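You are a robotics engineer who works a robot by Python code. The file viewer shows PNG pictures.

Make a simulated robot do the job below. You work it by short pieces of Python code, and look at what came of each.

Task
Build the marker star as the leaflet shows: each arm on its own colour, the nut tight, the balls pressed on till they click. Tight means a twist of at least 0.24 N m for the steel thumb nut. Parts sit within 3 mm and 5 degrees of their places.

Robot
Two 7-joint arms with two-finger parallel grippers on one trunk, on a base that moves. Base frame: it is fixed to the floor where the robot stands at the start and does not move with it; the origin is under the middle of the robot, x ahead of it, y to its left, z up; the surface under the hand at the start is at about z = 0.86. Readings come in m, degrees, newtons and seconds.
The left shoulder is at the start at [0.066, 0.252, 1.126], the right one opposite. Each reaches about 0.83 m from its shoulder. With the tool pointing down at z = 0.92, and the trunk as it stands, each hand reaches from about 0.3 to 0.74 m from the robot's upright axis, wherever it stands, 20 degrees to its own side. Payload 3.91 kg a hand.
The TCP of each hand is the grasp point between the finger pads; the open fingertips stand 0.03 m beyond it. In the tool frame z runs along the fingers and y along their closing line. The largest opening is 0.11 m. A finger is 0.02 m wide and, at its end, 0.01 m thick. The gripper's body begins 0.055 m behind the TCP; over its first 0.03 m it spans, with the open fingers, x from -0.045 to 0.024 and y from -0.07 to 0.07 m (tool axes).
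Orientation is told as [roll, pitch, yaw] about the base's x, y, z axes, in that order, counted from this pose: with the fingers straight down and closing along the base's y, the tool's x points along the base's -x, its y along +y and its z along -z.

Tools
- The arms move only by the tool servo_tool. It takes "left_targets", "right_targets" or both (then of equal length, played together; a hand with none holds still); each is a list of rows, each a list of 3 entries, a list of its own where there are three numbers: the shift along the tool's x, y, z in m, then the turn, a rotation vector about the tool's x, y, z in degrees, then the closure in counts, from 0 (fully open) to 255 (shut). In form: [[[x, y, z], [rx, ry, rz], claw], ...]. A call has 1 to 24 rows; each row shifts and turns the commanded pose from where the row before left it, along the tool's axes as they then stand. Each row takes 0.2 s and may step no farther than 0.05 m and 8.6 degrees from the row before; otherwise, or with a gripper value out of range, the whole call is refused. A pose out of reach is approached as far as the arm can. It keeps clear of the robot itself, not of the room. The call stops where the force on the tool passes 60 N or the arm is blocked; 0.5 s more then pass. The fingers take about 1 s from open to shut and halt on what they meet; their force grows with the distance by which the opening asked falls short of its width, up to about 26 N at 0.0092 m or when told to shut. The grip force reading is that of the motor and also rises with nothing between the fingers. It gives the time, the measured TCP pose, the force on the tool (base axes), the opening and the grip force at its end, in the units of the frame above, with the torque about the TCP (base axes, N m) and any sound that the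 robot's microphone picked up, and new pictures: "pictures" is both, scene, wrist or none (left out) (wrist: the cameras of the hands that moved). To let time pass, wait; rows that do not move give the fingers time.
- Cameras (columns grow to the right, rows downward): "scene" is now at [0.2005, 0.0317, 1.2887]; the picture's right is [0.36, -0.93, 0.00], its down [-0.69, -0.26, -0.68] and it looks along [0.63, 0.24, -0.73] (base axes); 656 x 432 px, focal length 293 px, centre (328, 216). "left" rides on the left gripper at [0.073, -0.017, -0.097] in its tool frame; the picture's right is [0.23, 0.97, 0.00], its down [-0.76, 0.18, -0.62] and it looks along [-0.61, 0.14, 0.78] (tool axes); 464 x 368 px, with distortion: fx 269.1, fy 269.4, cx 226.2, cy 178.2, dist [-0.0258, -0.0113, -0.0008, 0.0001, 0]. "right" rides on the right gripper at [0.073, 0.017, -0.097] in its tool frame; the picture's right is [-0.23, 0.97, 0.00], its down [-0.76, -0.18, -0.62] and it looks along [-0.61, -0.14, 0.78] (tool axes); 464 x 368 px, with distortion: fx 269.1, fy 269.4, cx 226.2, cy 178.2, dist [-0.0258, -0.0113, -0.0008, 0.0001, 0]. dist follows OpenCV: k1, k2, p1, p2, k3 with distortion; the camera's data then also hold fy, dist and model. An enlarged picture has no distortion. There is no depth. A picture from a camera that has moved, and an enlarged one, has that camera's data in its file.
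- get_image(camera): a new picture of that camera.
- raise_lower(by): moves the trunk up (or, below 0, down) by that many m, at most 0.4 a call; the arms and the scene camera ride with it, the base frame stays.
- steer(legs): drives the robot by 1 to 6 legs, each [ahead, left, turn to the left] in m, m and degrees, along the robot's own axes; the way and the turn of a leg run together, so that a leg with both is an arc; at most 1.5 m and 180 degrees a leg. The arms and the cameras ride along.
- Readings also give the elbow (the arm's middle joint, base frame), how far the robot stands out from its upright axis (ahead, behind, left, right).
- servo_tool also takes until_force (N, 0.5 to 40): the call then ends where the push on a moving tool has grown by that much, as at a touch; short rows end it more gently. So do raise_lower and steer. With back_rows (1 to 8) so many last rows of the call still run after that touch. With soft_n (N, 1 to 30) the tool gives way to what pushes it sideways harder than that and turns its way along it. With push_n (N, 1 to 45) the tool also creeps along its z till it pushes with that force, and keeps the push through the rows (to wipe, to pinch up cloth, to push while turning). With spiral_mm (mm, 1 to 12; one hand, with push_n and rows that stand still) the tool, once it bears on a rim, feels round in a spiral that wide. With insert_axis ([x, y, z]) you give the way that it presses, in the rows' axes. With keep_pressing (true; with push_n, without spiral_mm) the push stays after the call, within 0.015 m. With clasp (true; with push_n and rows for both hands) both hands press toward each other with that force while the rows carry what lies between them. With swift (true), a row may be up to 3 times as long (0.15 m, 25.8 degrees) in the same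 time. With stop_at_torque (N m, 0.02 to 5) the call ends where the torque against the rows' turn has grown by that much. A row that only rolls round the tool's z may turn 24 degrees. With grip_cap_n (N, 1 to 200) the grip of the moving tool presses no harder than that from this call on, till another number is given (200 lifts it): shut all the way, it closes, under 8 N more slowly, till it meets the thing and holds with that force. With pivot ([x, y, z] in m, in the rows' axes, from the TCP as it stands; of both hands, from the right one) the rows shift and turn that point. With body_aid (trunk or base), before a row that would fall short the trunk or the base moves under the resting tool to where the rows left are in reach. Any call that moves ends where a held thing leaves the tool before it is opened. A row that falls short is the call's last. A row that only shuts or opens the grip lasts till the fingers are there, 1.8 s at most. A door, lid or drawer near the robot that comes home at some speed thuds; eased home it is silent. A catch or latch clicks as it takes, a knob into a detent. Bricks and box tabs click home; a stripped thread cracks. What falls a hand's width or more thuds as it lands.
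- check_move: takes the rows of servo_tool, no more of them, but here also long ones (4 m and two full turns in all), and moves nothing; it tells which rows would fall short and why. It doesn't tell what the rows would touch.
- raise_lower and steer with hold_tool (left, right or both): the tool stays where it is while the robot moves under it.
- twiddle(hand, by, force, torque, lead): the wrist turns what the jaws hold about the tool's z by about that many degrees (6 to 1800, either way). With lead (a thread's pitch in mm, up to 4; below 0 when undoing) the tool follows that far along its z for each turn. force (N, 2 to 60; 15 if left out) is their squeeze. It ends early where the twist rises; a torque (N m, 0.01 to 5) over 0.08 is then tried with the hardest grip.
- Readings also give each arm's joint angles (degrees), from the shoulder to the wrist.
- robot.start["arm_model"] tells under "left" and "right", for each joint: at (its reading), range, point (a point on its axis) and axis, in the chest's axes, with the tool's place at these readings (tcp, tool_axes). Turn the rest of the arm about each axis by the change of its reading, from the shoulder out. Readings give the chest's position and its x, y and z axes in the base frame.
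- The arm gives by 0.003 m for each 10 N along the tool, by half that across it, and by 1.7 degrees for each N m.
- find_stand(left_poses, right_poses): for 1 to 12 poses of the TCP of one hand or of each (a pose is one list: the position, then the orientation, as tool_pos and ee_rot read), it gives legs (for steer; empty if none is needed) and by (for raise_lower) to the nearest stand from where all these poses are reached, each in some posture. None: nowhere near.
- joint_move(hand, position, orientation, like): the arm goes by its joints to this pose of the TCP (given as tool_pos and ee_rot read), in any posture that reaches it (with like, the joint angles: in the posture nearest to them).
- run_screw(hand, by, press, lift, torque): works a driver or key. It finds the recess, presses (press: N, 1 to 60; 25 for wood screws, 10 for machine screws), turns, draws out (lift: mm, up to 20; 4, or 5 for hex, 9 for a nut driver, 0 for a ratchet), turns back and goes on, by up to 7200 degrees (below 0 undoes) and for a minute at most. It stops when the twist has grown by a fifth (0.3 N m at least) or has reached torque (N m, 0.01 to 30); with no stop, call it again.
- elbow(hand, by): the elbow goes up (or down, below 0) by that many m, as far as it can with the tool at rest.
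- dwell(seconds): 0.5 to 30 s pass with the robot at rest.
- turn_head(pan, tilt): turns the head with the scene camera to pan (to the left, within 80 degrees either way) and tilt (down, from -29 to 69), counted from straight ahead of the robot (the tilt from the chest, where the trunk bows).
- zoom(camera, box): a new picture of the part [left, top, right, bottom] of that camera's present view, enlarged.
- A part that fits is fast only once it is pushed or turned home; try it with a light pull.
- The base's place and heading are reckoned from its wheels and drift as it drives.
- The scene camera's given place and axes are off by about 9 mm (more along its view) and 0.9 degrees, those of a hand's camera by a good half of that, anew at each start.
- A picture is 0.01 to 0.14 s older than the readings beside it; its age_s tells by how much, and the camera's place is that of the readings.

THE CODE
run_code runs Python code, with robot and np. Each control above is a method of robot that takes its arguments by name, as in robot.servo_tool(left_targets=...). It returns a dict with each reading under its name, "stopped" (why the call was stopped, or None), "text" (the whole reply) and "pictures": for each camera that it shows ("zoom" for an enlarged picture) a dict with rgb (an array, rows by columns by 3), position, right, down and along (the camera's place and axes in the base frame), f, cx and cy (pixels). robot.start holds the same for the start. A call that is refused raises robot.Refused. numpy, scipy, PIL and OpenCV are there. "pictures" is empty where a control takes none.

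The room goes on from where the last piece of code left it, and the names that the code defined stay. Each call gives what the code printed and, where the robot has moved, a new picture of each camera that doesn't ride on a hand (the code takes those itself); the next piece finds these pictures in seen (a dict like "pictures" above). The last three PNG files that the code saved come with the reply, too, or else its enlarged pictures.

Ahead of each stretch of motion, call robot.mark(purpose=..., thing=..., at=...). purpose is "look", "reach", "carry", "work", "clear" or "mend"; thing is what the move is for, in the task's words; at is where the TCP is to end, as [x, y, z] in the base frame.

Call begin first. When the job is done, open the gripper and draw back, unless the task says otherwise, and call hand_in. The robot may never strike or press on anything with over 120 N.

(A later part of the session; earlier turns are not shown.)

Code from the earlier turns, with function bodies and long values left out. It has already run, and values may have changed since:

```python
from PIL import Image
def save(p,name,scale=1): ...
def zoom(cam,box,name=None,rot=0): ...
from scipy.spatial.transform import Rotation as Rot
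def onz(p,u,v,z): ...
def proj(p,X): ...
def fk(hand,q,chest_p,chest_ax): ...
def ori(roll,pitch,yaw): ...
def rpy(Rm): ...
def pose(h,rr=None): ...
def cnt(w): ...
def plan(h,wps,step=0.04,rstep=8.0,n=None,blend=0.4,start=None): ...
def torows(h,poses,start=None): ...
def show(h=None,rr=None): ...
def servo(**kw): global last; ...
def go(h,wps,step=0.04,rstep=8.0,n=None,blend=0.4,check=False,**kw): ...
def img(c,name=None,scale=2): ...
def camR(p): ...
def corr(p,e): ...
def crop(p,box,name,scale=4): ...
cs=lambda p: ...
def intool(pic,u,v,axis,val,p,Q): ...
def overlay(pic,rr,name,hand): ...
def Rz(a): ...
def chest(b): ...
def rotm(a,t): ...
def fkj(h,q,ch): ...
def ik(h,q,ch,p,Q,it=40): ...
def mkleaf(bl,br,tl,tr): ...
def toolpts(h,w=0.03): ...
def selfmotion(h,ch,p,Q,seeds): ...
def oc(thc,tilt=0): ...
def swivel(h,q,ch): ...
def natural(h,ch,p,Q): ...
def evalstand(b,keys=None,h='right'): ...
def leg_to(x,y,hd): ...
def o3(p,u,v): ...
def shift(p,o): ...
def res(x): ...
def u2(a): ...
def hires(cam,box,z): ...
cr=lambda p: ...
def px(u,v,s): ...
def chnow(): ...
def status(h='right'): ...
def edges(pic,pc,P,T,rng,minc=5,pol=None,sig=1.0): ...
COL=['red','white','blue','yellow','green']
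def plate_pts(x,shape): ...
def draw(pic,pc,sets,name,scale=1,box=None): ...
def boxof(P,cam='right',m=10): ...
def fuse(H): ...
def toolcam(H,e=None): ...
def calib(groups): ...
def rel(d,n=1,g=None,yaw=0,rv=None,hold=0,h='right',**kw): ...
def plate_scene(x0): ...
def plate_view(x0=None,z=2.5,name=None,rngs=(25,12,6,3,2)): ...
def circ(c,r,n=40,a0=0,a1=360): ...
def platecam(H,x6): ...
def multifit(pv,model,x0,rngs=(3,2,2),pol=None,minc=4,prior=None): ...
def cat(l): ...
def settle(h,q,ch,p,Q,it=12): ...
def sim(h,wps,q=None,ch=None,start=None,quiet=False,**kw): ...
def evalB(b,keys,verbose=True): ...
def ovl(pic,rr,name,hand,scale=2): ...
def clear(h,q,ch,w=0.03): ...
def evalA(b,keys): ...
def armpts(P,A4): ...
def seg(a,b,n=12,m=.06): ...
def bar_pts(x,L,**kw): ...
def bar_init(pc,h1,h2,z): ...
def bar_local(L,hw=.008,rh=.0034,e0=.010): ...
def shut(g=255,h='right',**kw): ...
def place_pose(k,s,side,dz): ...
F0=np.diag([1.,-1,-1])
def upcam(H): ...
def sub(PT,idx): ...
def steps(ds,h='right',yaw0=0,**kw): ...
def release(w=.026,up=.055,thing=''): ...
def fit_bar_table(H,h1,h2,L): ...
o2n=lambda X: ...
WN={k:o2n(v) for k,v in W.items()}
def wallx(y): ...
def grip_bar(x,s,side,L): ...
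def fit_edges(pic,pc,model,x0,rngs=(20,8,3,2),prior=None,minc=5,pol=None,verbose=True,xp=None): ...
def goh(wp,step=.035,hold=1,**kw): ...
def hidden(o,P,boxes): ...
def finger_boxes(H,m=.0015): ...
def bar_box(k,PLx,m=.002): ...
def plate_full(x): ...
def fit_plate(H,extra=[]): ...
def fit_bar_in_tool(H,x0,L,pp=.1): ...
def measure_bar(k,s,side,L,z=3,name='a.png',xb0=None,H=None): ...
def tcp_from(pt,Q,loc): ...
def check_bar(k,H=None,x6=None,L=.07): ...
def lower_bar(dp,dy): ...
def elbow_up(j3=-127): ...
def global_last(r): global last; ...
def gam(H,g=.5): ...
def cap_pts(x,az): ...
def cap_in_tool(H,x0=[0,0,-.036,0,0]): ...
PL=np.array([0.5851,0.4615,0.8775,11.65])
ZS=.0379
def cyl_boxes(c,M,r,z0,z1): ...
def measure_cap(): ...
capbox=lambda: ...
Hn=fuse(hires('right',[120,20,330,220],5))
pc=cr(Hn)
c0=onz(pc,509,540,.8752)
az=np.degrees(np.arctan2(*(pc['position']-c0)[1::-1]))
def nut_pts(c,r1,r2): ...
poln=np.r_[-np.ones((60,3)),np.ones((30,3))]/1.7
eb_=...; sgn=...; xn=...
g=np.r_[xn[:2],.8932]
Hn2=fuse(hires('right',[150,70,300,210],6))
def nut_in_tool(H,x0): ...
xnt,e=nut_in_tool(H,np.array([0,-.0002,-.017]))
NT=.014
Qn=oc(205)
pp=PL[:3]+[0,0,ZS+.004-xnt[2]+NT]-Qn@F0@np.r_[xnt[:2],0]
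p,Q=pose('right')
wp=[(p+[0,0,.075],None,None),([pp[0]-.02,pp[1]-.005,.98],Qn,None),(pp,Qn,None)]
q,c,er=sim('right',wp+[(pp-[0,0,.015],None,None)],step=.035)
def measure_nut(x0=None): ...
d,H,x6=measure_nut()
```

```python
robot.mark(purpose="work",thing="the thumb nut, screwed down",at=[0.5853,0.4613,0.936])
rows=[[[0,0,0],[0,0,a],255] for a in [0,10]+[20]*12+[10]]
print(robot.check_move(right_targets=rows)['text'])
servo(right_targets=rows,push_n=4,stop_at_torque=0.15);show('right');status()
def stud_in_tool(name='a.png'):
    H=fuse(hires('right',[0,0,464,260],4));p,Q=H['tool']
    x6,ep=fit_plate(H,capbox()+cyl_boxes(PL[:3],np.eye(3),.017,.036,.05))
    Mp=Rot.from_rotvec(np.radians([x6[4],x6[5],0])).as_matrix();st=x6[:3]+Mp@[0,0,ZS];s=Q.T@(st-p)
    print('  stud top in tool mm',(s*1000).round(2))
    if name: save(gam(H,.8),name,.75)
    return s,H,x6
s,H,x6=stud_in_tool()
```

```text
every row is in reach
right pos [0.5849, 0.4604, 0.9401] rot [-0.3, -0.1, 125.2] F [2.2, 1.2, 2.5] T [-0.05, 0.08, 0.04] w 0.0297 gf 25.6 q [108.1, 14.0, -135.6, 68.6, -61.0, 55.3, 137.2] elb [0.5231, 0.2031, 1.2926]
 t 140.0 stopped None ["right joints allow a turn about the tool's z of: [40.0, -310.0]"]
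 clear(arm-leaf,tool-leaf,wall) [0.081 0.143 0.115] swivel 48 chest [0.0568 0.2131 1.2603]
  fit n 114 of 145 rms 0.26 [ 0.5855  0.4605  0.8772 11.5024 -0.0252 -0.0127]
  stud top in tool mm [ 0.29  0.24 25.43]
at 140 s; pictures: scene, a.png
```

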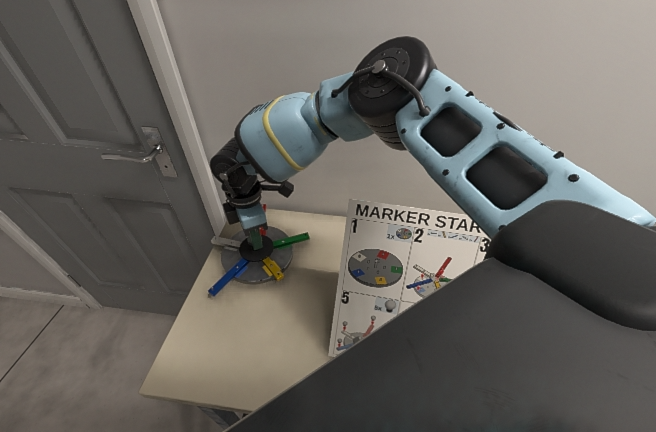

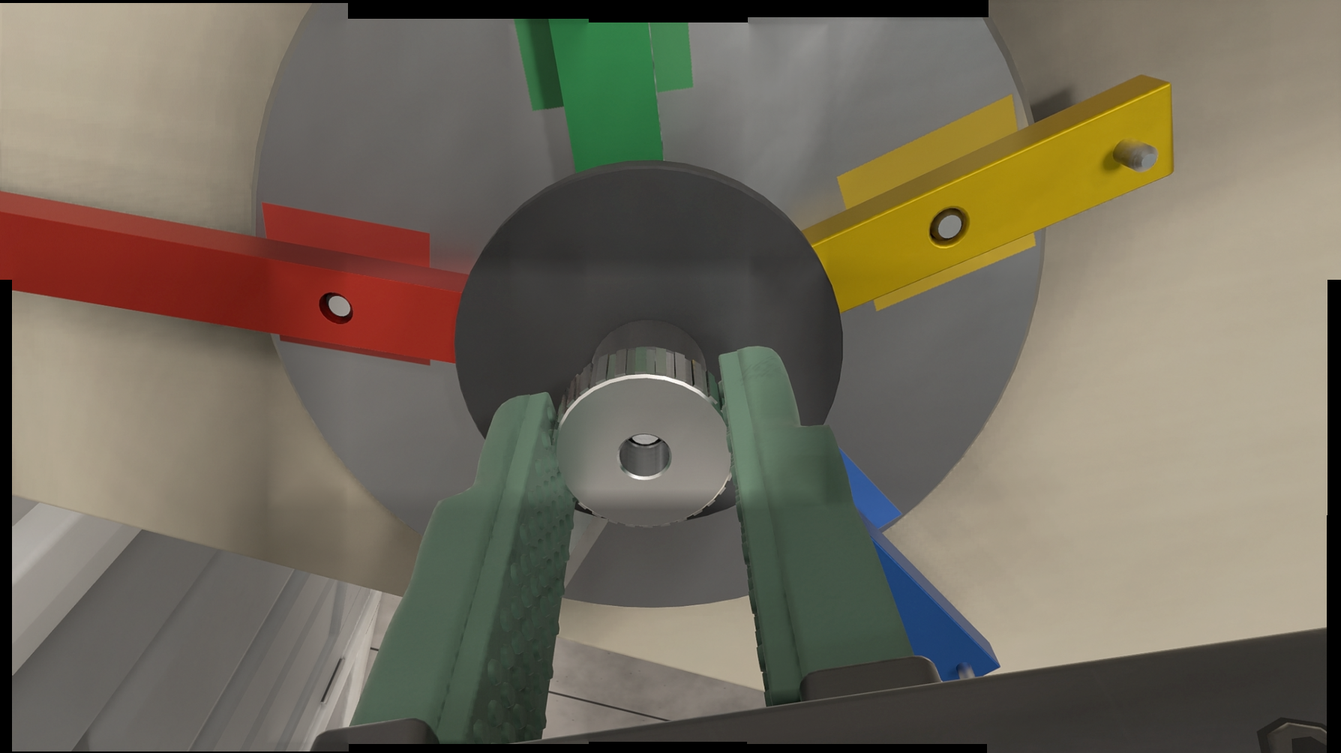

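```python
last=robot.twiddle(hand='right',by=720,force=20,torque=0.36,lead=1.25);show('right');status()
s,H,x6=stud_in_tool()
def nut_height(H,x6):
    pc=platecam(H,x6);best=None
    for z0 in np.arange(.041,.0481,.001):
        vis=~hidden(cr(H)['position'],nut_pts(x6[:3]+[0,0,z0],xn[2],xn[3])[0],finger_boxes(H,0.0005));idx=np.where(vis)[0]
        x,e=fit_edges(H,cr(H),lambda x:sub(nut_pts(x6[:3]+x,xn[2],xn[3]),idx),[0,0,z0],rngs=(3,2),minc=2,verbose=False,prior=np.array([.00002,.00002,.001]))
        if best is None or e[2].sum()>best[1][2].sum():best=(x,e)
    print('  nut top over plate mm',(best[0]*1000).round(2),best[1][2].sum())
nut_height(H,x6)
```

```text
right pos [0.5858, 0.4598, 0.9383] rot [-0.5, 0.5, 124.7] F [-0.4, -0.1, 0.3] T [0.0, -0.02, 0.04] w 0.0458 gf 0.0 q [87.2, 22.8, -94.8, 68.2, -96.8, 78.1, 142.8] elb [0.5373, 0.1633, 1.1918]
 t 169.2 stopped None ['fingers rolled: 720.0', 'strokes: 5']
 clear(arm-leaf,tool-leaf,wall) [0.013 0.144 0.117] swivel 88 chest [0.0563 0.2129 1.2605]
  fit n 101 of 133 rms 0.32 [ 0.586   0.4593  0.8773 11.5846 -0.0754  0.1243]
  stud top in tool mm [ 0.42  0.27 23.25]
  nut top over plate mm [ 0.02  0.05 44.63] 67
at 169 s; pictures: scene, a.png
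```

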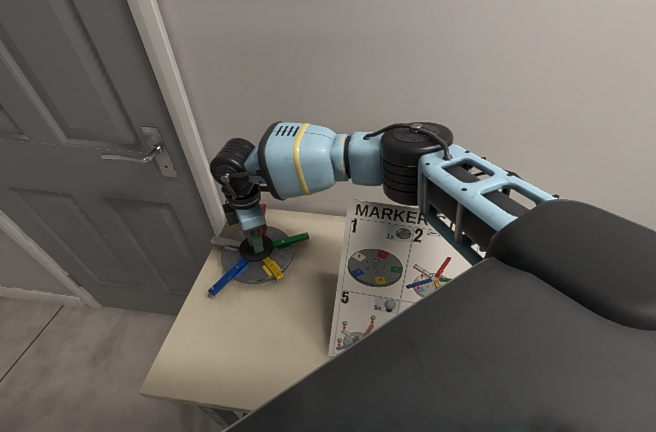

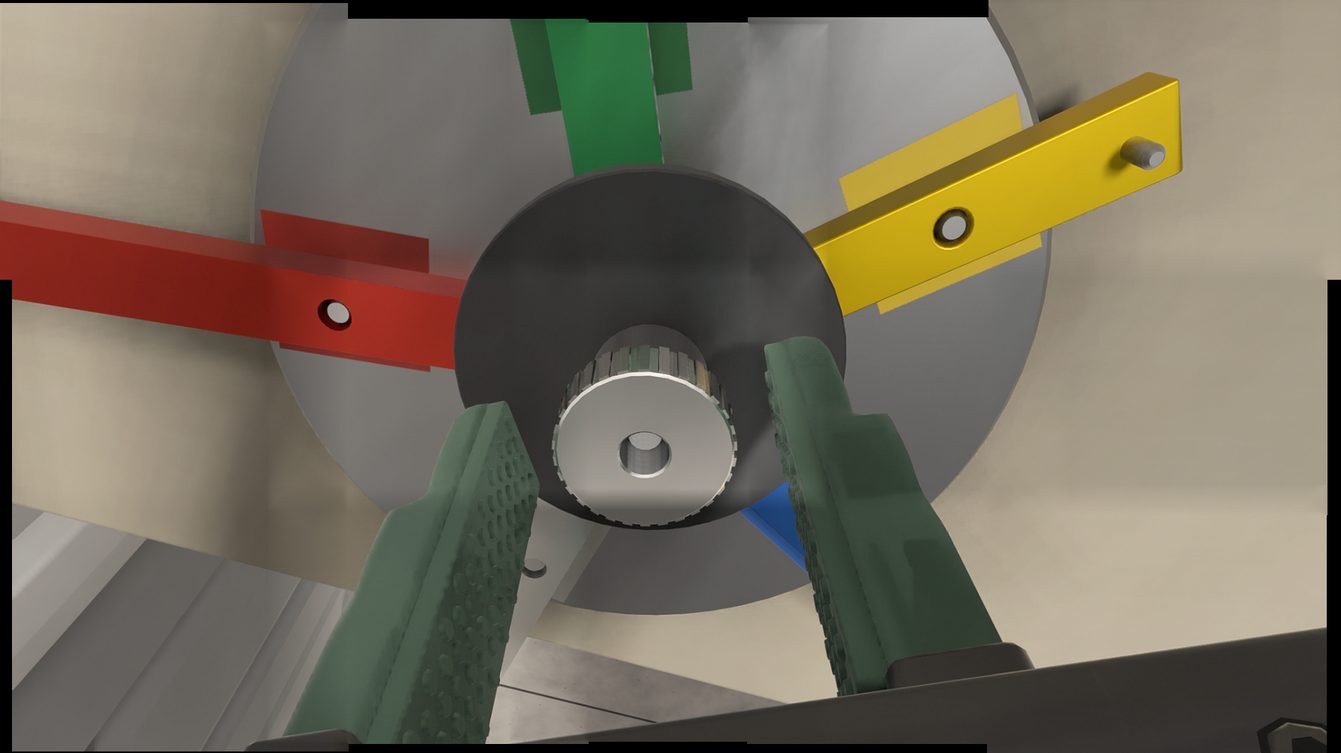

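```python
Zl=zoom('scene',[310,170,420,243]);save(Zl,'b.png')
print('leaflet corner predicted px',proj(cs(Zl),WN['tl']))
elbow_up(-130)
def back(a,w=.041):
    n=int(np.ceil(a/24))+1;ws=np.ones(n);ws[0]=ws[-1]=.5
    servo(right_targets=([[[0,0,0],[0,0,0],cnt(w)]] if last['right_grip_width']<.035 else [])+[[[0,0,0],[0,0,-a*x/ws.sum()],cnt(w)] for x in ws]);show('right');status()
back(265)
s,H,x6=stud_in_tool()
```

```text
leaflet corner predicted px [235.2649 172.3966]
elbow by 0.084
right pos [0.5854, 0.4632, 0.9384] rot [-0.7, 0.4, 124.8] F [0.7, -0.6, 0.6] T [0.02, 0.02, -0.02] w 0.0458 gf 0.0 q [104.8, 16.2, -128.7, 68.2, -68.7, 59.1, 140.3] elb [0.5295, 0.1975, 1.2766]
 t 170.6 stopped None []
 clear(arm-leaf,tool-leaf,wall) [0.071 0.145 0.115] swivel 55 chest [0.0578 0.213  1.2591]
right pos [0.5854, 0.461, 0.9376] rot [-0.2, -0.7, 30.3] F [-0.1, 0.8, -0.2] T [-0.02, 0.03, -0.01] w 0.0405 gf 0.0 q [95.9, 21.0, -111.3, 68.3, -84.0, 68.8, -122.6] elb [0.5419, 0.1748, 1.2369]
 t 173.6 stopped None ["right joints allow a turn about the tool's z of: [300.0, -50.0]"]
 clear(arm-leaf,tool-leaf,wall) [0.047 0.152 0.109] swivel 72 chest [0.0575 0.2125 1.2596]
  fit n 148 of 169 rms 0.25 [ 0.585   0.461   0.8771 11.6603  0.0712  0.0203]
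  stud top in tool mm [ 0.84 -0.04 23.04]
at 174 s; pictures: scene, b.png, a.png
```

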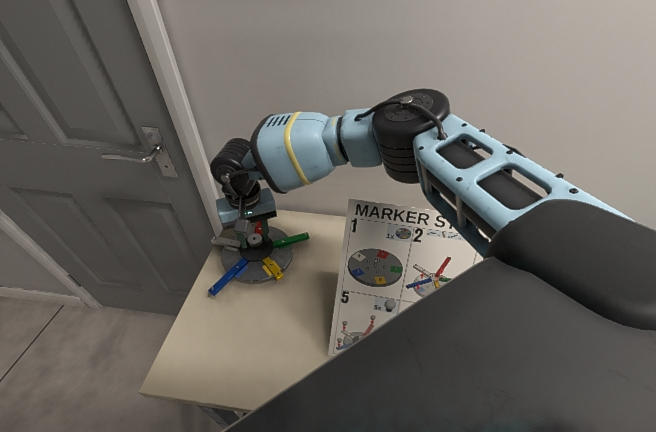

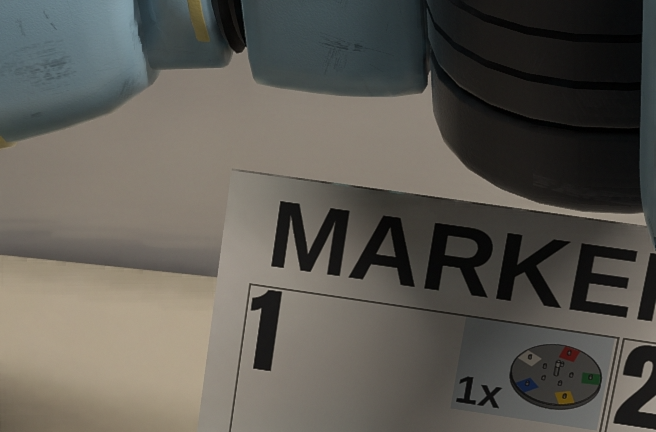

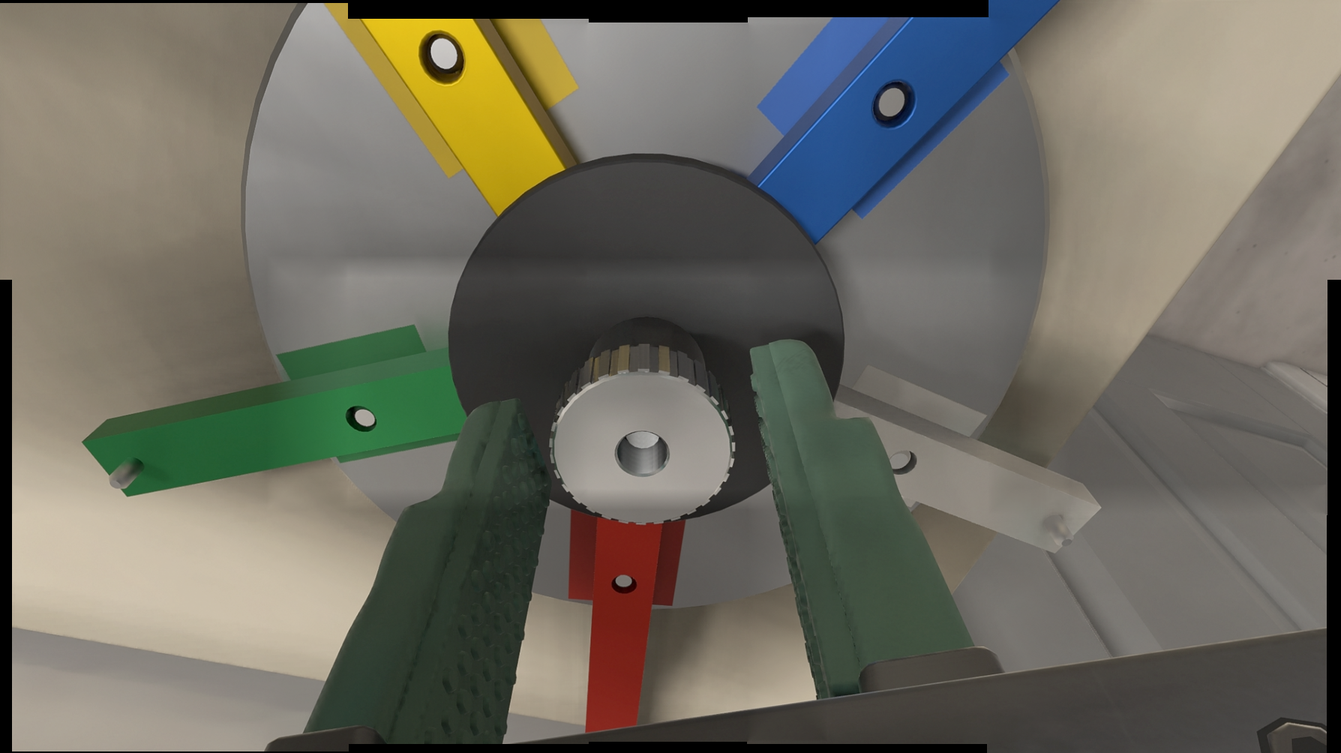

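```python
def regrip(s,cap):
    p,Q=pose('right');rv=np.degrees(Rot.from_matrix(Q.T@ori(0,0,last['right_ee_rot'][2])).as_rotvec())*0.8
    servo(right_targets=[[[round(float(s[0]-.0002),5),round(float(s[1]-.0002),5),0],[round(rv[0],2),round(rv[1],2),0],cnt(.037)],[[0,0,0],[0,0,0],255]],grip_cap_n=cap);show('right')
def stroke(per=20,n=12):
    servo(right_targets=[[[0,0,0],[0,0,a],255] for a in [per/2]+[per]*n+[per/2]],push_n=3,stop_at_torque=0.12);show('right');status()
regrip(s,11);stroke()
s,H,x6=stud_in_tool();nut_height(H,x6)
```

```text
right pos [0.5854, 0.4605, 0.9377] rot [0.1, 0.0, 29.9] F [0.0, 0.5, 0.6] T [0.0, -0.05, 0.01] w 0.0304 gf 9.5 q [95.8, 21.0, -111.0, 67.8, -83.3, 69.1, -123.0] elb [0.5419, 0.1748, 1.2369]
 t 174.7 stopped None ["right joints allow a turn about the tool's z of: [300.0, -50.0]"]
right pos [0.5856, 0.4613, 0.9379] rot [-0.1, 0.5, 129.9] F [3.6, 0.6, 2.8] T [-0.05, -0.02, 0.06] w 0.0304 gf 9.5 q [98.1, 19.8, -115.8, 67.6, -79.8, 66.6, 136.8] elb [0.5401, 0.1799, 1.2445]
 t 178.3 stopped None ["right joints allow a turn about the tool's z of: [40.0, -310.0]"]
 clear(arm-leaf,tool-leaf,wall) [0.055 0.153 0.107] swivel 68 chest [0.0583 0.2137 1.2602]
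  fit n 100 of 131 rms 0.3 [ 0.5852  0.4609  0.8779 11.5151  0.0343  0.0877]
  stud top in tool mm [ 0.34  0.19 22.22]
  nut top over plate mm [-0.02  0.01 43.66] 61
at 178 s; pictures: scene, a.png
```

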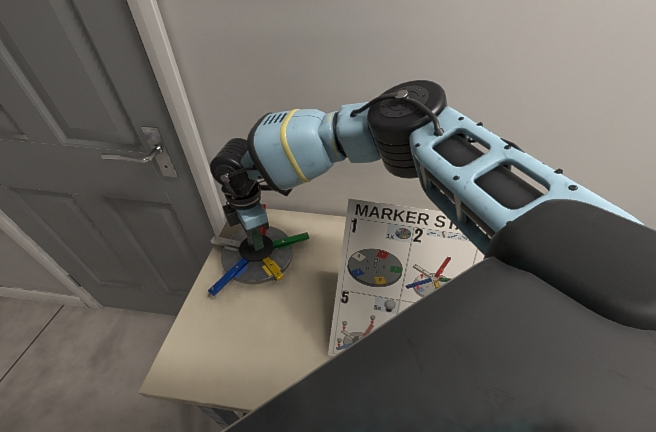

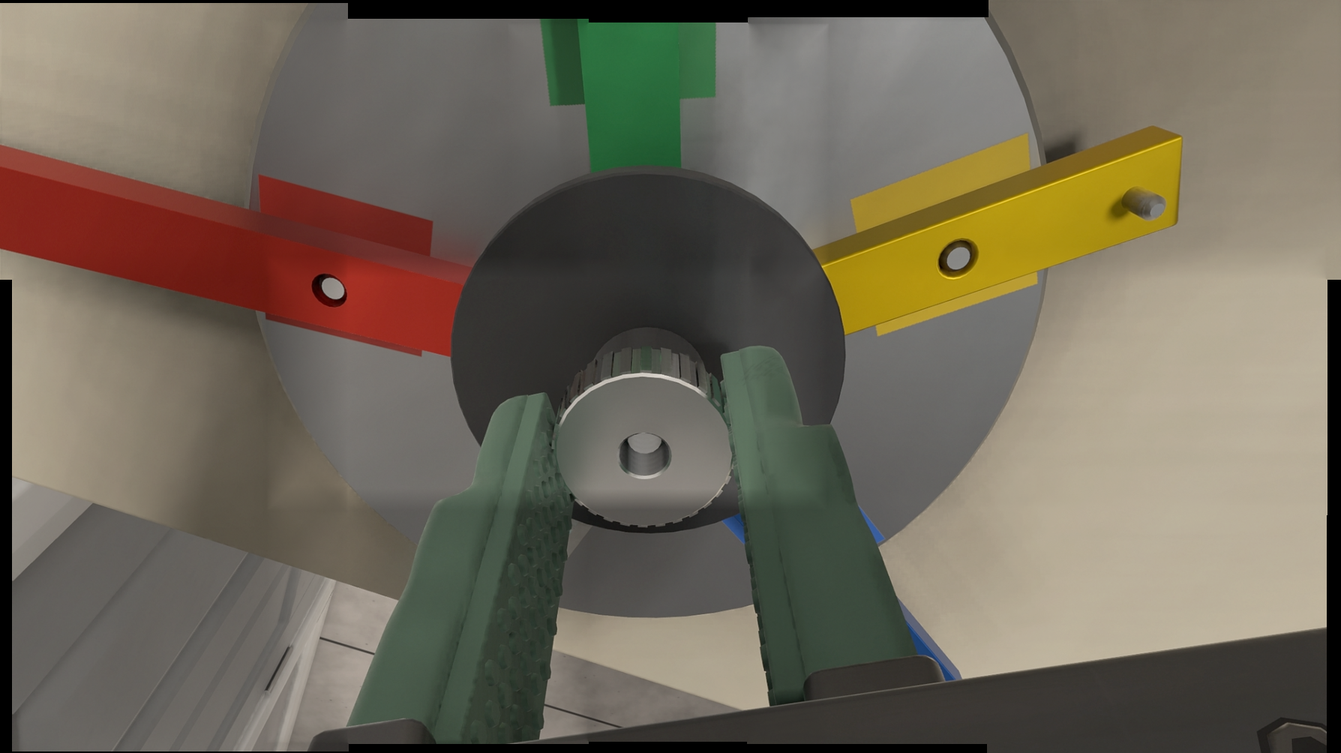

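```python
servo(right_targets=[[[0,0,-.0006],[0,0,0],cnt(.041)]])
elbow_up(-126)
back(260)
s,H,x6=stud_in_tool(None)
assert clear('right',last['right_joint angles'],chnow())[0]>.025
regrip(s,11);stroke()
s,H,x6=stud_in_tool();nut_height(H,x6)
```

```text
elbow by 0.023
right pos [0.5843, 0.4609, 0.9365] rot [-0.1, 0.5, 129.9] F [0.2, 0.5, -0.1] T [-0.03, 0.02, 0.01] w 0.0414 gf 0.0 q [102.8, 17.2, -125.3, 68.0, -71.5, 61.2, 135.6] elb [0.5343, 0.1897, 1.2679]
 t 179.7 stopped None []
 clear(arm-leaf,tool-leaf,wall) [0.066 0.153 0.109] swivel 58 chest [0.0584 0.2141 1.2599]
right pos [0.5851, 0.4608, 0.9382] rot [0.0, 0.0, 30.1] F [0.6, 0.8, -0.4] T [-0.06, -0.04, -0.02] w 0.0414 gf 0.1 q [95.3, 21.0, -110.8, 67.8, -83.7, 69.1, -123.1] elb [0.5375, 0.1789, 1.2345]
 t 182.4 stopped None ["right joints allow a turn about the tool's z of: [300.0, -50.0]"]
 clear(arm-leaf,tool-leaf,wall) [0.047 0.153 0.109] swivel 73 chest [0.0579 0.2136 1.2605]
  fit n 152 of 170 rms 0.26 [ 0.5859  0.4609  0.8785 11.5749 -0.0484  0.0135]
  stud top in tool mm [-0.71  0.16 21.32]
right pos [0.5853, 0.4624, 0.9367] rot [0.0, 0.0, 30.0] F [1.0, -0.3, -0.5] T [-0.01, 0.04, 0.0] w 0.0308 gf 10.0 q [95.3, 20.8, -110.7, 67.3, -83.6, 69.2, -123.4] elb [0.5406, 0.177, 1.23]
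 t 183.6 stopped None ["right joints allow a turn about the tool's z of: [300.0, -40.0]"]
right pos [0.5852, 0.4623, 0.9342] rot [-0.1, 0.2, 176.4] F [0.4, 0.3, 0.1] T [0.02, -0.02, -0.09] w 0.0298 gf 10.0 q [96.7, 20.2, -113.8, 67.4, -81.3, 67.3, 90.2] elb [0.5417, 0.1758, 1.2418]
 t 187.0 stopped stopped in row 12 (right hand): the torque grew by the amount asked; the commanded pose is now the measured one ["right joints allow a turn about the tool's z of: [80.0, -260.0]", 'stopped in row 12 (right hand): the torque grew by the amount asked; the commanded pose is now the measured one']
 clear(arm-leaf,tool-leaf,wall) [0.051 0.166 0.063] swivel 70 chest [0.058  0.2135 1.2604]
  fit n 155 of 181 rms 0.33 [ 0.5854  0.4613  0.8775 11.6409  0.0394 -0.0668]
  stud top in tool mm [ 0.87  0.26 19.86]
  nut top over plate mm [-0.02 -0.01 43.05] 56
at 187 s; pictures: scene, a.png
```

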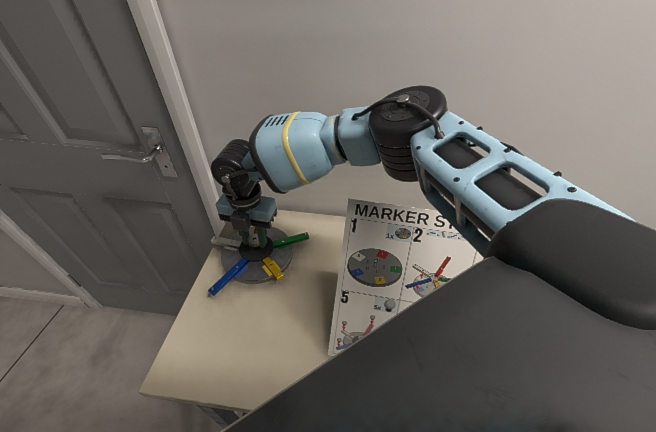

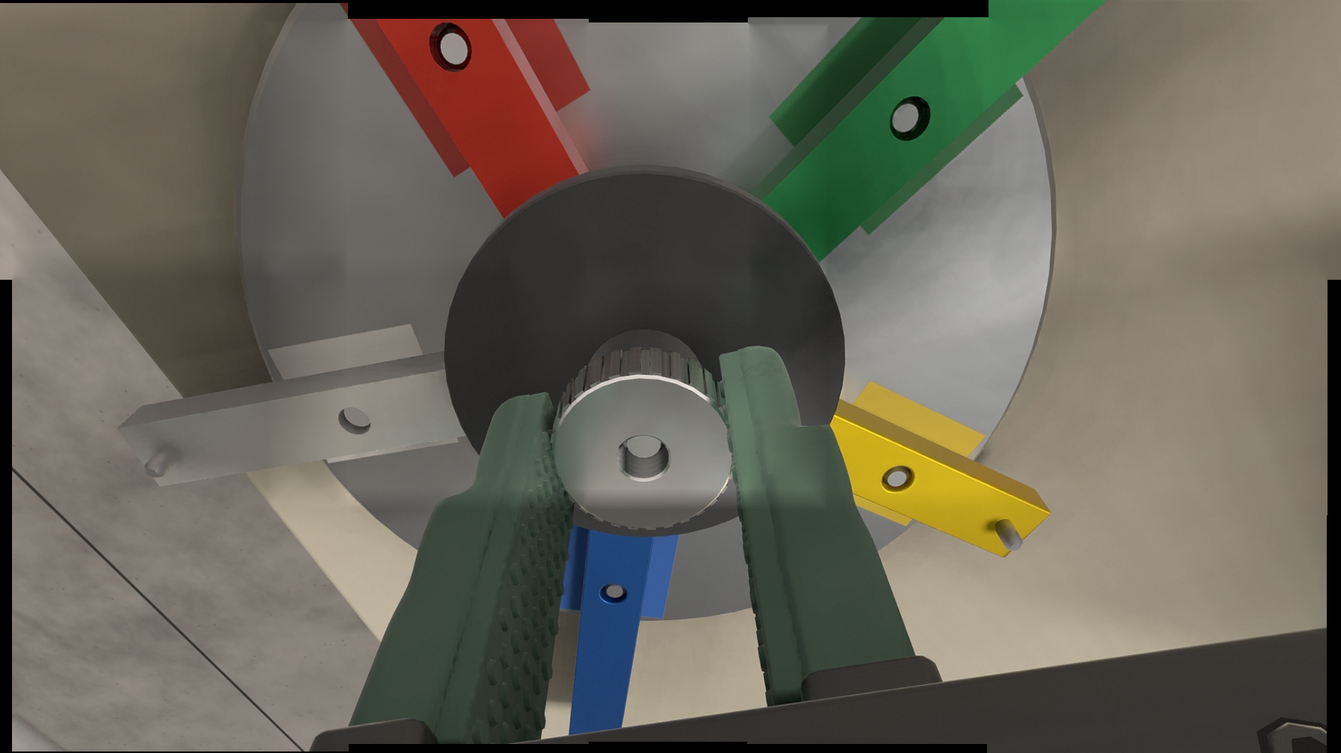

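```python
robot.mark(purpose="work",thing="the thumb nut, tightened",at=[0.5853,0.4613,0.935])
servo(right_targets=[[[0,0,0],[0,0,0],255]]*2,grip_cap_n=200);show('right')
Hn_a=fuse(hires('right',[160,80,290,200],6))
t0=last['right_wrist_torque'][2]
servo(right_targets=[[[0,0,0],[0,0,1.2],255]]*20,stop_at_torque=round(0.36-t0,2));show('right');status()
Hn_b=fuse(hires('right',[160,80,290,200],6))
s,H,x6=stud_in_tool(None);nut_height(H,x6)
Image.fromarray(np.hstack([gam(Hn_a,.7)['rgb'],gam(Hn_b,.7)['rgb']])).save('a.png')
```

```text
right pos [0.5852, 0.4623, 0.9342] rot [-0.1, 0.2, 176.5] F [0.3, -0.1, 0.0] T [0.01, 0.12, 0.02] w 0.0297 gf 25.2 q [96.7, 20.2, -113.8, 67.4, -81.4, 67.3, 90.1] elb [0.5417, 0.1758, 1.2418]
 t 187.5 stopped None ["right joints allow a turn about the tool's z of: [80.0, -260.0]"]
right pos [0.5852, 0.4624, 0.9342] rot [0.0, 0.1, 154.5] F [0.9, 0.0, -0.3] T [0.01, 0.13, -0.01] w 0.0297 gf 25.4 q [96.9, 20.0, -114.3, 67.3, -80.9, 67.1, 112.2] elb [0.5384, 0.1788, 1.2394]
 t 195.9 stopped stopped in row 20 (right hand): the torque grew by the amount asked; the commanded pose is now the measured one ["right joints allow a turn about the tool's z of: [60.0, -280.0]", 'stopped in row 20 (right hand): the torque grew by the amount asked; the commanded pose is now the measured one']
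 clear(arm-leaf,tool-leaf,wall) [0.051 0.167 0.079] swivel 69 chest [0.0579 0.2135 1.2605]
  fit n 131 of 158 rms 0.32 [ 0.5866  0.4612  0.8769 11.715   0.103   0.0663]
  stud top in tool mm [ 0.92  0.3  19.84]
  nut top over plate mm [-0.01  0.02 42.87] 53
at 196 s; pictures: scene, a.png
```

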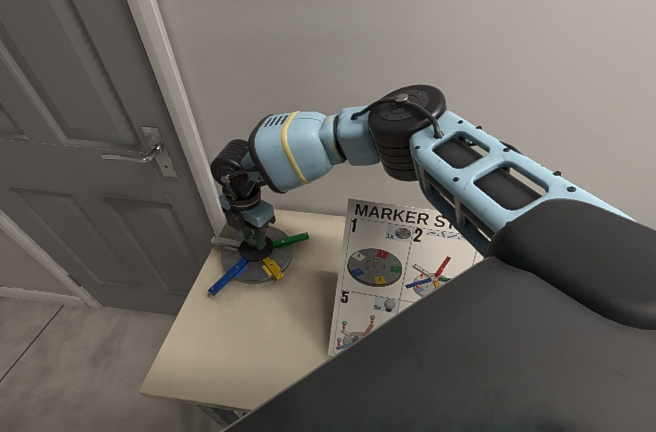

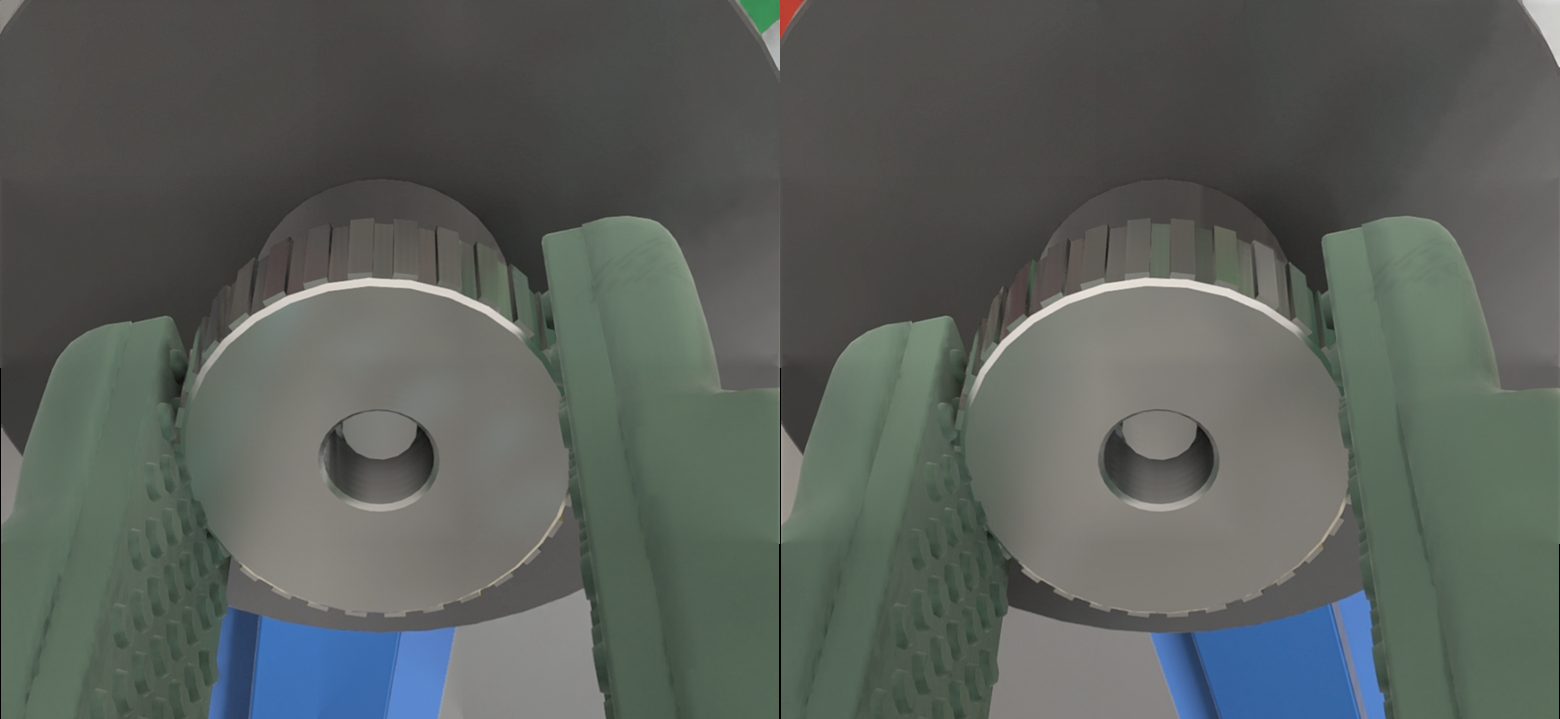

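```python
servo(right_targets=[[[0,0,0],[0,0,1.1],255]]*2+[[[0,0,0],[0,0,0],255]]*2);show('right')
```

```text
right pos [0.5852, 0.4624, 0.9342] rot [-0.1, 0.2, 153.1] F [0.9, 0.3, 0.8] T [-0.02, 0.05, 0.23] w 0.0297 gf 25.1 q [97.0, 20.0, -114.4, 67.3, -80.9, 67.1, 113.5] elb [0.5384, 0.1788, 1.2394]
 t 196.8 stopped None ["right joints allow a turn about the tool's z of: [60.0, -280.0]"]
at 197 s; pictures: scene
```

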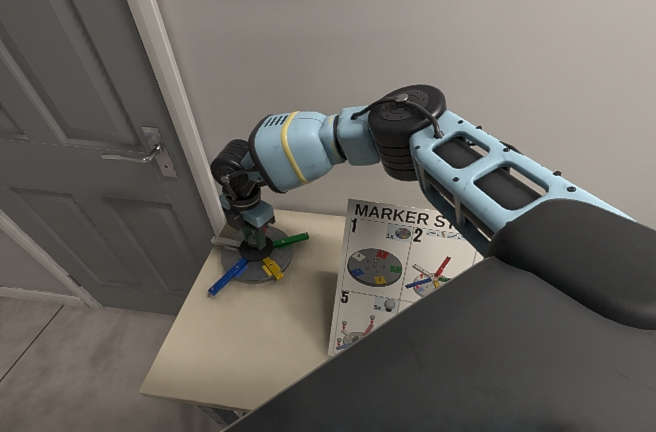

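```python
servo(right_targets=[[[0,0,0],[0,0,1.0],255]]*3+[[[0,0,0],[0,0,0],255]]*2);show('right')
Hn_c=fuse(hires('right',[160,80,290,200],6))
s,H,x6=stud_in_tool(None);nut_height(H,x6)
Image.fromarray(np.hstack([gam(Hn_b,.7)['rgb'],gam(Hn_c,.7)['rgb']])).save('a.png')
```

```text
right pos [0.5851, 0.4625, 0.9341] rot [0.0, 0.1, 150.2] F [0.9, 0.5, 0.6] T [-0.04, -0.03, 0.28] w 0.0297 gf 25.7 q [97.0, 20.0, -114.5, 67.3, -80.9, 67.1, 116.4] elb [0.5421, 0.1801, 1.2449]
 t 197.9 stopped None ["right joints allow a turn about the tool's z of: [50.0, -290.0]"]
  fit n 123 of 149 rms 0.32 [ 0.5855  0.4611  0.8771 11.5795  0.0978  0.1352]
  stud top in tool mm [ 1.01  0.31 19.82]
  nut top over plate mm [ 0.01  0.05 42.78] 56
at 198 s; pictures: scene, a.png
```

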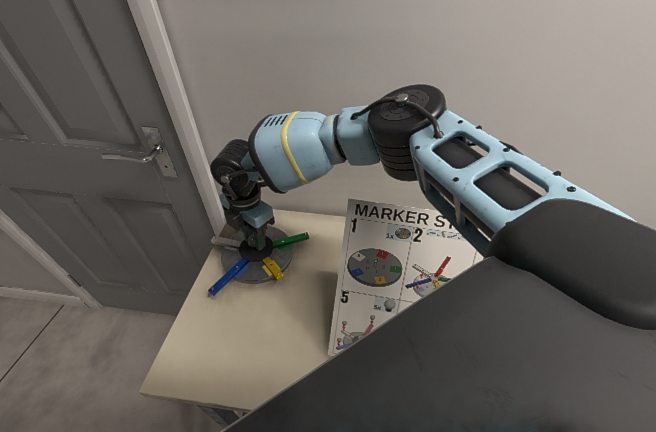

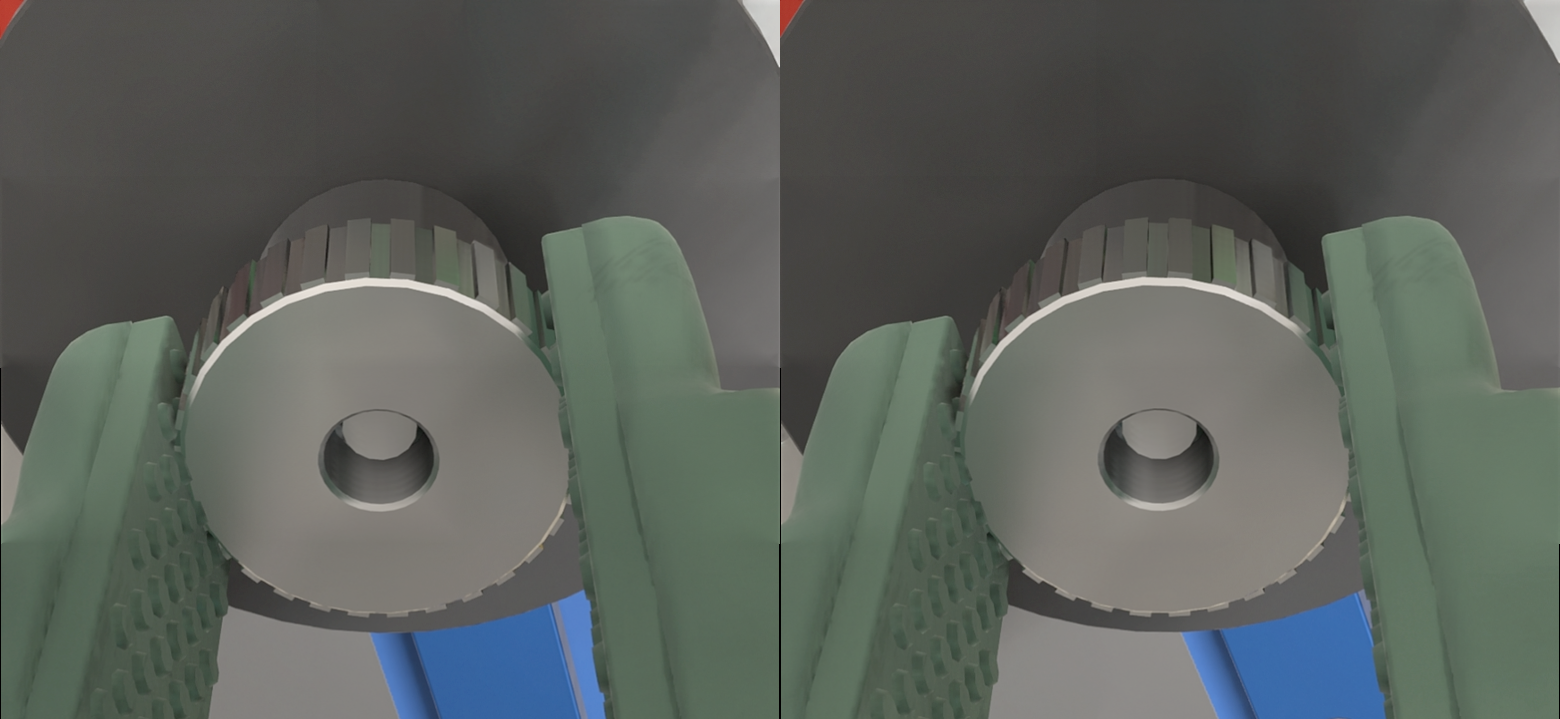

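```python
servo(right_targets=[[[0,0,0],[0,0,1.75],255]]*4+[[[0,0,0],[0,0,0],255]]*2);show('right')
s,H,x6=stud_in_tool(None);nut_height(H,x6)
```

```text
right pos [0.5849, 0.4627, 0.9341] rot [0.0, 0.3, 143.1] F [0.6, 0.5, 0.3] T [-0.01, 0.0, 0.42] w 0.0298 gf 24.7 q [97.1, 19.9, -114.6, 67.3, -80.7, 67.0, 123.5] elb [0.5359, 0.1785, 1.2411]
 t 199.2 stopped None ["right joints allow a turn about the tool's z of: [50.0, -290.0]"]
  fit n 125 of 155 rms 0.32 [ 0.5859  0.4611  0.8769 11.4191  0.0299  0.1042]
  stud top in tool mm [ 1.39  0.27 19.78]
  nut top over plate mm [-0.02  0.04 42.87] 52
at 199 s; pictures: scene, 917_zoom.png, 918_zoom.png, 919_zoom.png
```

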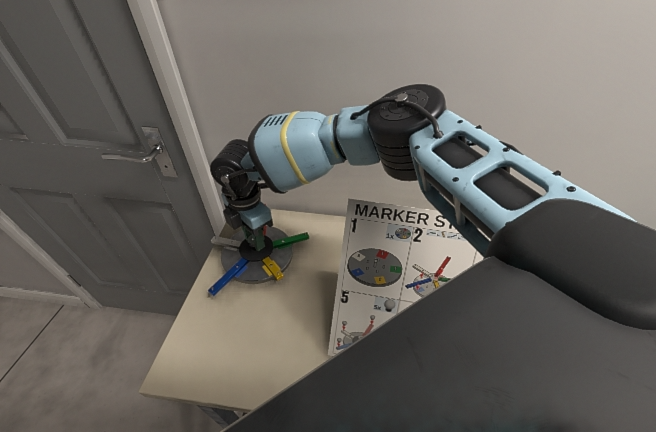

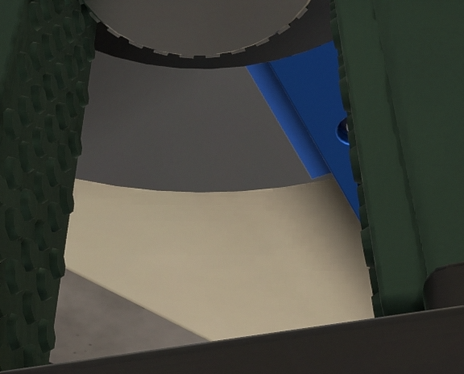

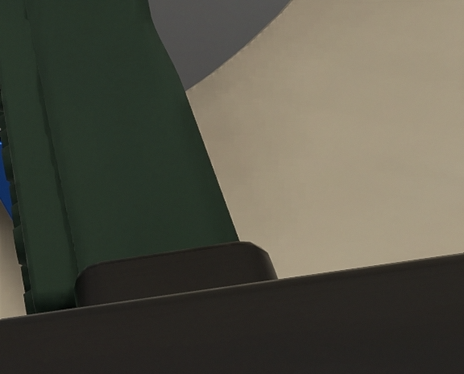

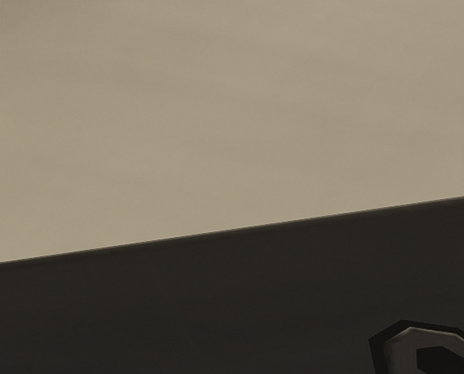

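```python
release(w=.046,thing="the thumb nut",up=.055);status()
nutbox=lambda:capbox()+cyl_boxes(PL[:3],np.eye(3),.018,.028,.044)+cyl_boxes(PL[:3],np.eye(3),.014,.014,.028)
Ht=fuse(hires('right',[0,0,464,260],4));x6t,ep=fit_plate(Ht,nutbox());save(Ht,'a.png',.75)
Hs=hires('scene',[195,200,320,305],6);save(Hs,'b.png',1.5)
PL=np.array([0.5854,0.4612,0.8774,11.5])
TR=dict(red=.147,white=.115,blue=.135,yellow=.096,green=.120)
def postureA(b,p,Q):
    ch=chest(b)
    for j2,j7 in [(a,b_) for a in (35,100) for b_ in (0,110,-110)]:
        q,e=settle('right',[105,j2,-135,80,-70,50,j7],ch,np.array(p),Q)
        if e<1e-3 and q[0]>40: return q,clear('right',q,ch)
    return None,None
BL=np.array([0,0,.020])
for b in [(0.0685,0.222,41),(0.06,0.245,50)]:
    print(b)
    for i in range(1,6):
        o=[]
        for t in (10,18,25):
            Q=oc(-90,t);q,c=postureA(b,tcp_from(WN['ball%d'%i],Q,BL),Q);o.append((t,None if q is None else (c[:2]*1000).round().tolist(),None if q is None else q[[0,1,2,6]].round().tolist()))
        print('  ball',i,o)
    for k,cn in enumerate(COL):
        for t in (25,):
            o=[]
            for thc in (-70,-40,0,40,80,130,180):
                Q=oc(thc,t);q,c=postureA(b,tcp_from(PL[:3]+TR[cn]*u2(PL[3]+72*k)+[0,0,.03],Q,BL),Q)
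                o.append('%d:--'%thc if q is None else '%d:%s j5=%d j7=%d'%(thc,(c*1000).round().astype(int).tolist(),q[4],q[6]))
            print('  ',cn,t,o)
```

```text
right pos [0.586, 0.4617, 0.99] rot [-0.1, 0.2, 142.6] F [0.4, -0.4, -0.2] T [-0.02, -0.02, 0.0] w 0.0467 gf 0.0 q [102.4, 22.0, -112.8, 71.3, -78.9, 71.7, 125.0] elb [0.5434, 0.1712, 1.2718]
 t 200.7 stopped None ["right joints allow a turn about the tool's z of: [50.0, -290.0]"]
 clear(arm-leaf,tool-leaf,wall) [0.082 0.155 0.092] swivel 70 chest [0.0577 0.2133 1.2605]
  fit n 142 of 177 rms 0.24 [ 0.5865  0.4613  0.8777 11.5818  0.0339  0.1014]
(0.0685, 0.222, 41)
  ball 1 [(10, [60.0, 21.0], [95.0, 139.0, -120.0, 101.0]), (18, [84.0, 32.0], [95.0, 139.0, -121.0, 89.0]), (25, [104.0, 42.0], [96.0, 138.0, -123.0, 79.0])]
  ball 2 [(10, [52.0, 33.0], [107.0, 137.0, -120.0, 101.0]), (18, [78.0, 48.0], [107.0, 137.0, -120.0, 92.0]), (25, [100.0, 58.0], [108.0, 136.0, -121.0, 84.0])]
  ball 3 [(10, [51.0, 56.0], [120.0, 134.0, -121.0, 100.0]), (18, [71.0, 72.0], [118.0, 133.0, -121.0, 92.0]), (25, [87.0, 83.0], [117.0, 132.0, -122.0, 85.0])]
  ball 4 [(10, [48.0, 81.0], [124.0, 126.0, -124.0, 99.0]), (18, [68.0, 93.0], [121.0, 125.0, -124.0, 91.0]), (25, [85.0, 103.0], [120.0, 124.0, -125.0, 84.0])]
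  ball 5 [(10, [56.0, 103.0], [124.0, 117.0, -128.0, 97.0]), (18, [71.0, 112.0], [124.0, 117.0, -129.0, 88.0]), (25, [83.0, 121.0], [122.0, 115.0, -131.0, 80.0])]
   red 25 ['-70:--', '-40:--', '0:--', '40:--', '80:--', '130:--', '180:[31, 214, 19] j5=-90 j7=-99']
   white 25 ['-70:[36, 210, 80] j5=-42 j7=127', '-40:--', '0:--', '40:--', '80:--', '130:--', '180:[68, 270, 148] j5=-92 j7=-85']
   blue 25 ['-70:[76, 109, 195] j5=-46 j7=156', '-40:[47, 156, 160] j5=-52 j7=120', '0:[54, 207, 138] j5=-41 j7=73', '40:[66, 217, 154] j5=-48 j7=34', '80:[98, 249, 223] j5=-65 j7=0', '130:[96, 220, 249] j5=-81 j7=-25', '180:[91, 207, 234] j5=-102 j7=-50']
   yellow 25 ['-70:[-6, 13, 123] j5=-88 j7=168', '-40:[17, 54, 117] j5=-61 j7=116', '0:[42, 95, 83] j5=-50 j7=72', '40:[47, 122, 99] j5=-56 j7=39', '80:[57, 135, 166] j5=-69 j7=12', '130:[52, 98, 175] j5=-91 j7=-15', '180:[17, 81, 158] j5=-116 j7=-46']
   green 25 ['-70:[77, 101, 39] j5=-60 j7=130', '-40:[72, 135, 1] j5=-45 j7=89', '0:[53, 145, -40] j5=-44 j7=50', '40:[33, 172, -24] j5=-55 j7=15', '80:[46, 158, 44] j5=-71 j7=-9', '130:[40, 129, 71] j5=-93 j7=-34', '180:[1, 60, 107] j5=-116 j7=-66']
(0.06, 0.245, 50)
  ball 1 [(10, [53.0, 21.0], [72.0, 139.0, -127.0, 78.0]), (18, [77.0, 32.0], [77.0, 140.0, -129.0, 64.0]), (25, [98.0, 42.0], [82.0, 140.0, -130.0, 56.0])]
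  ball 2 [(10, [46.0, 33.0], [82.0, 138.0, -122.0, 85.0]), (18, [71.0, 48.0], [85.0, 139.0, -124.0, 73.0]), (25, [85.0, 58.0], [91.0, 139.0, -125.0, 65.0])]
  ball 3 [(10, [40.0, 56.0], [101.0, 139.0, -118.0, 90.0]), (18, [58.0, 72.0], [102.0, 139.0, -119.0, 80.0]), (25, [73.0, 83.0], [104.0, 138.0, -121.0, 72.0])]
  ball 4 [(10, [34.0, 81.0], [113.0, 136.0, -116.0, 90.0]), (18, [53.0, 93.0], [114.0, 135.0, -117.0, 82.0]), (25, [68.0, 103.0], [116.0, 134.0, -119.0, 75.0])]
  ball 5 [(10, [32.0, 103.0], [122.0, 130.0, -118.0, 88.0]), (18, [46.0, 112.0], [121.0, 129.0, -119.0, 80.0]), (25, [57.0, 121.0], [120.0, 126.0, -122.0, 72.0])]
   red 25 ['-70:[54, 230, -49] j5=-38 j7=110', '-40:--', '0:--', '40:--', '80:--', '130:--', '180:[67, 214, 19] j5=-101 j7=-84']
   white 25 ['-70:[70, 210, 80] j5=-54 j7=140', '-40:[44, 250, 42] j5=-37 j7=95', '0:--', '40:--', '80:--', '130:[113, 295, 112] j5=-81 j7=-55', '180:[74, 270, 148] j5=-100 j7=-69']
   blue 25 ['-70:[45, 109, 129] j5=-97 j7=-168', '-40:[59, 156, 125] j5=-64 j7=131', '0:[74, 207, 138] j5=-48 j7=81', '40:[70, 217, 154] j5=-51 j7=45', '80:[87, 249, 205] j5=-63 j7=16', '130:[101, 220, 217] j5=-83 j7=-13', '180:[94, 207, 191] j5=-107 j7=-40']
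   yellow 25 ['-70:[-9, 13, 120] j5=-103 j7=169', '-40:[22, 54, 101] j5=-71 j7=122', '0:[52, 95, 83] j5=-58 j7=78', '40:[64, 122, 99] j5=-62 j7=46', '80:[69, 135, 129] j5=-74 j7=20', '130:[58, 98, 140] j5=-96 j7=-7', '180:[13, 81, 125] j5=-122 j7=-41']
   green 25 ['-70:[77, 101, 39] j5=-69 j7=134', '-40:[76, 135, 1] j5=-53 j7=94', '0:[71, 145, -40] j5=-50 j7=55', '40:[68, 172, -24] j5=-60 j7=24', '80:[73, 158, 44] j5=-76 j7=0', '130:[53, 129, 71] j5=-99 j7=-28', '180:[6, 60, 105] j5=-123 j7=-62']
at 201 s; pictures: scene, a.png, b.png
```

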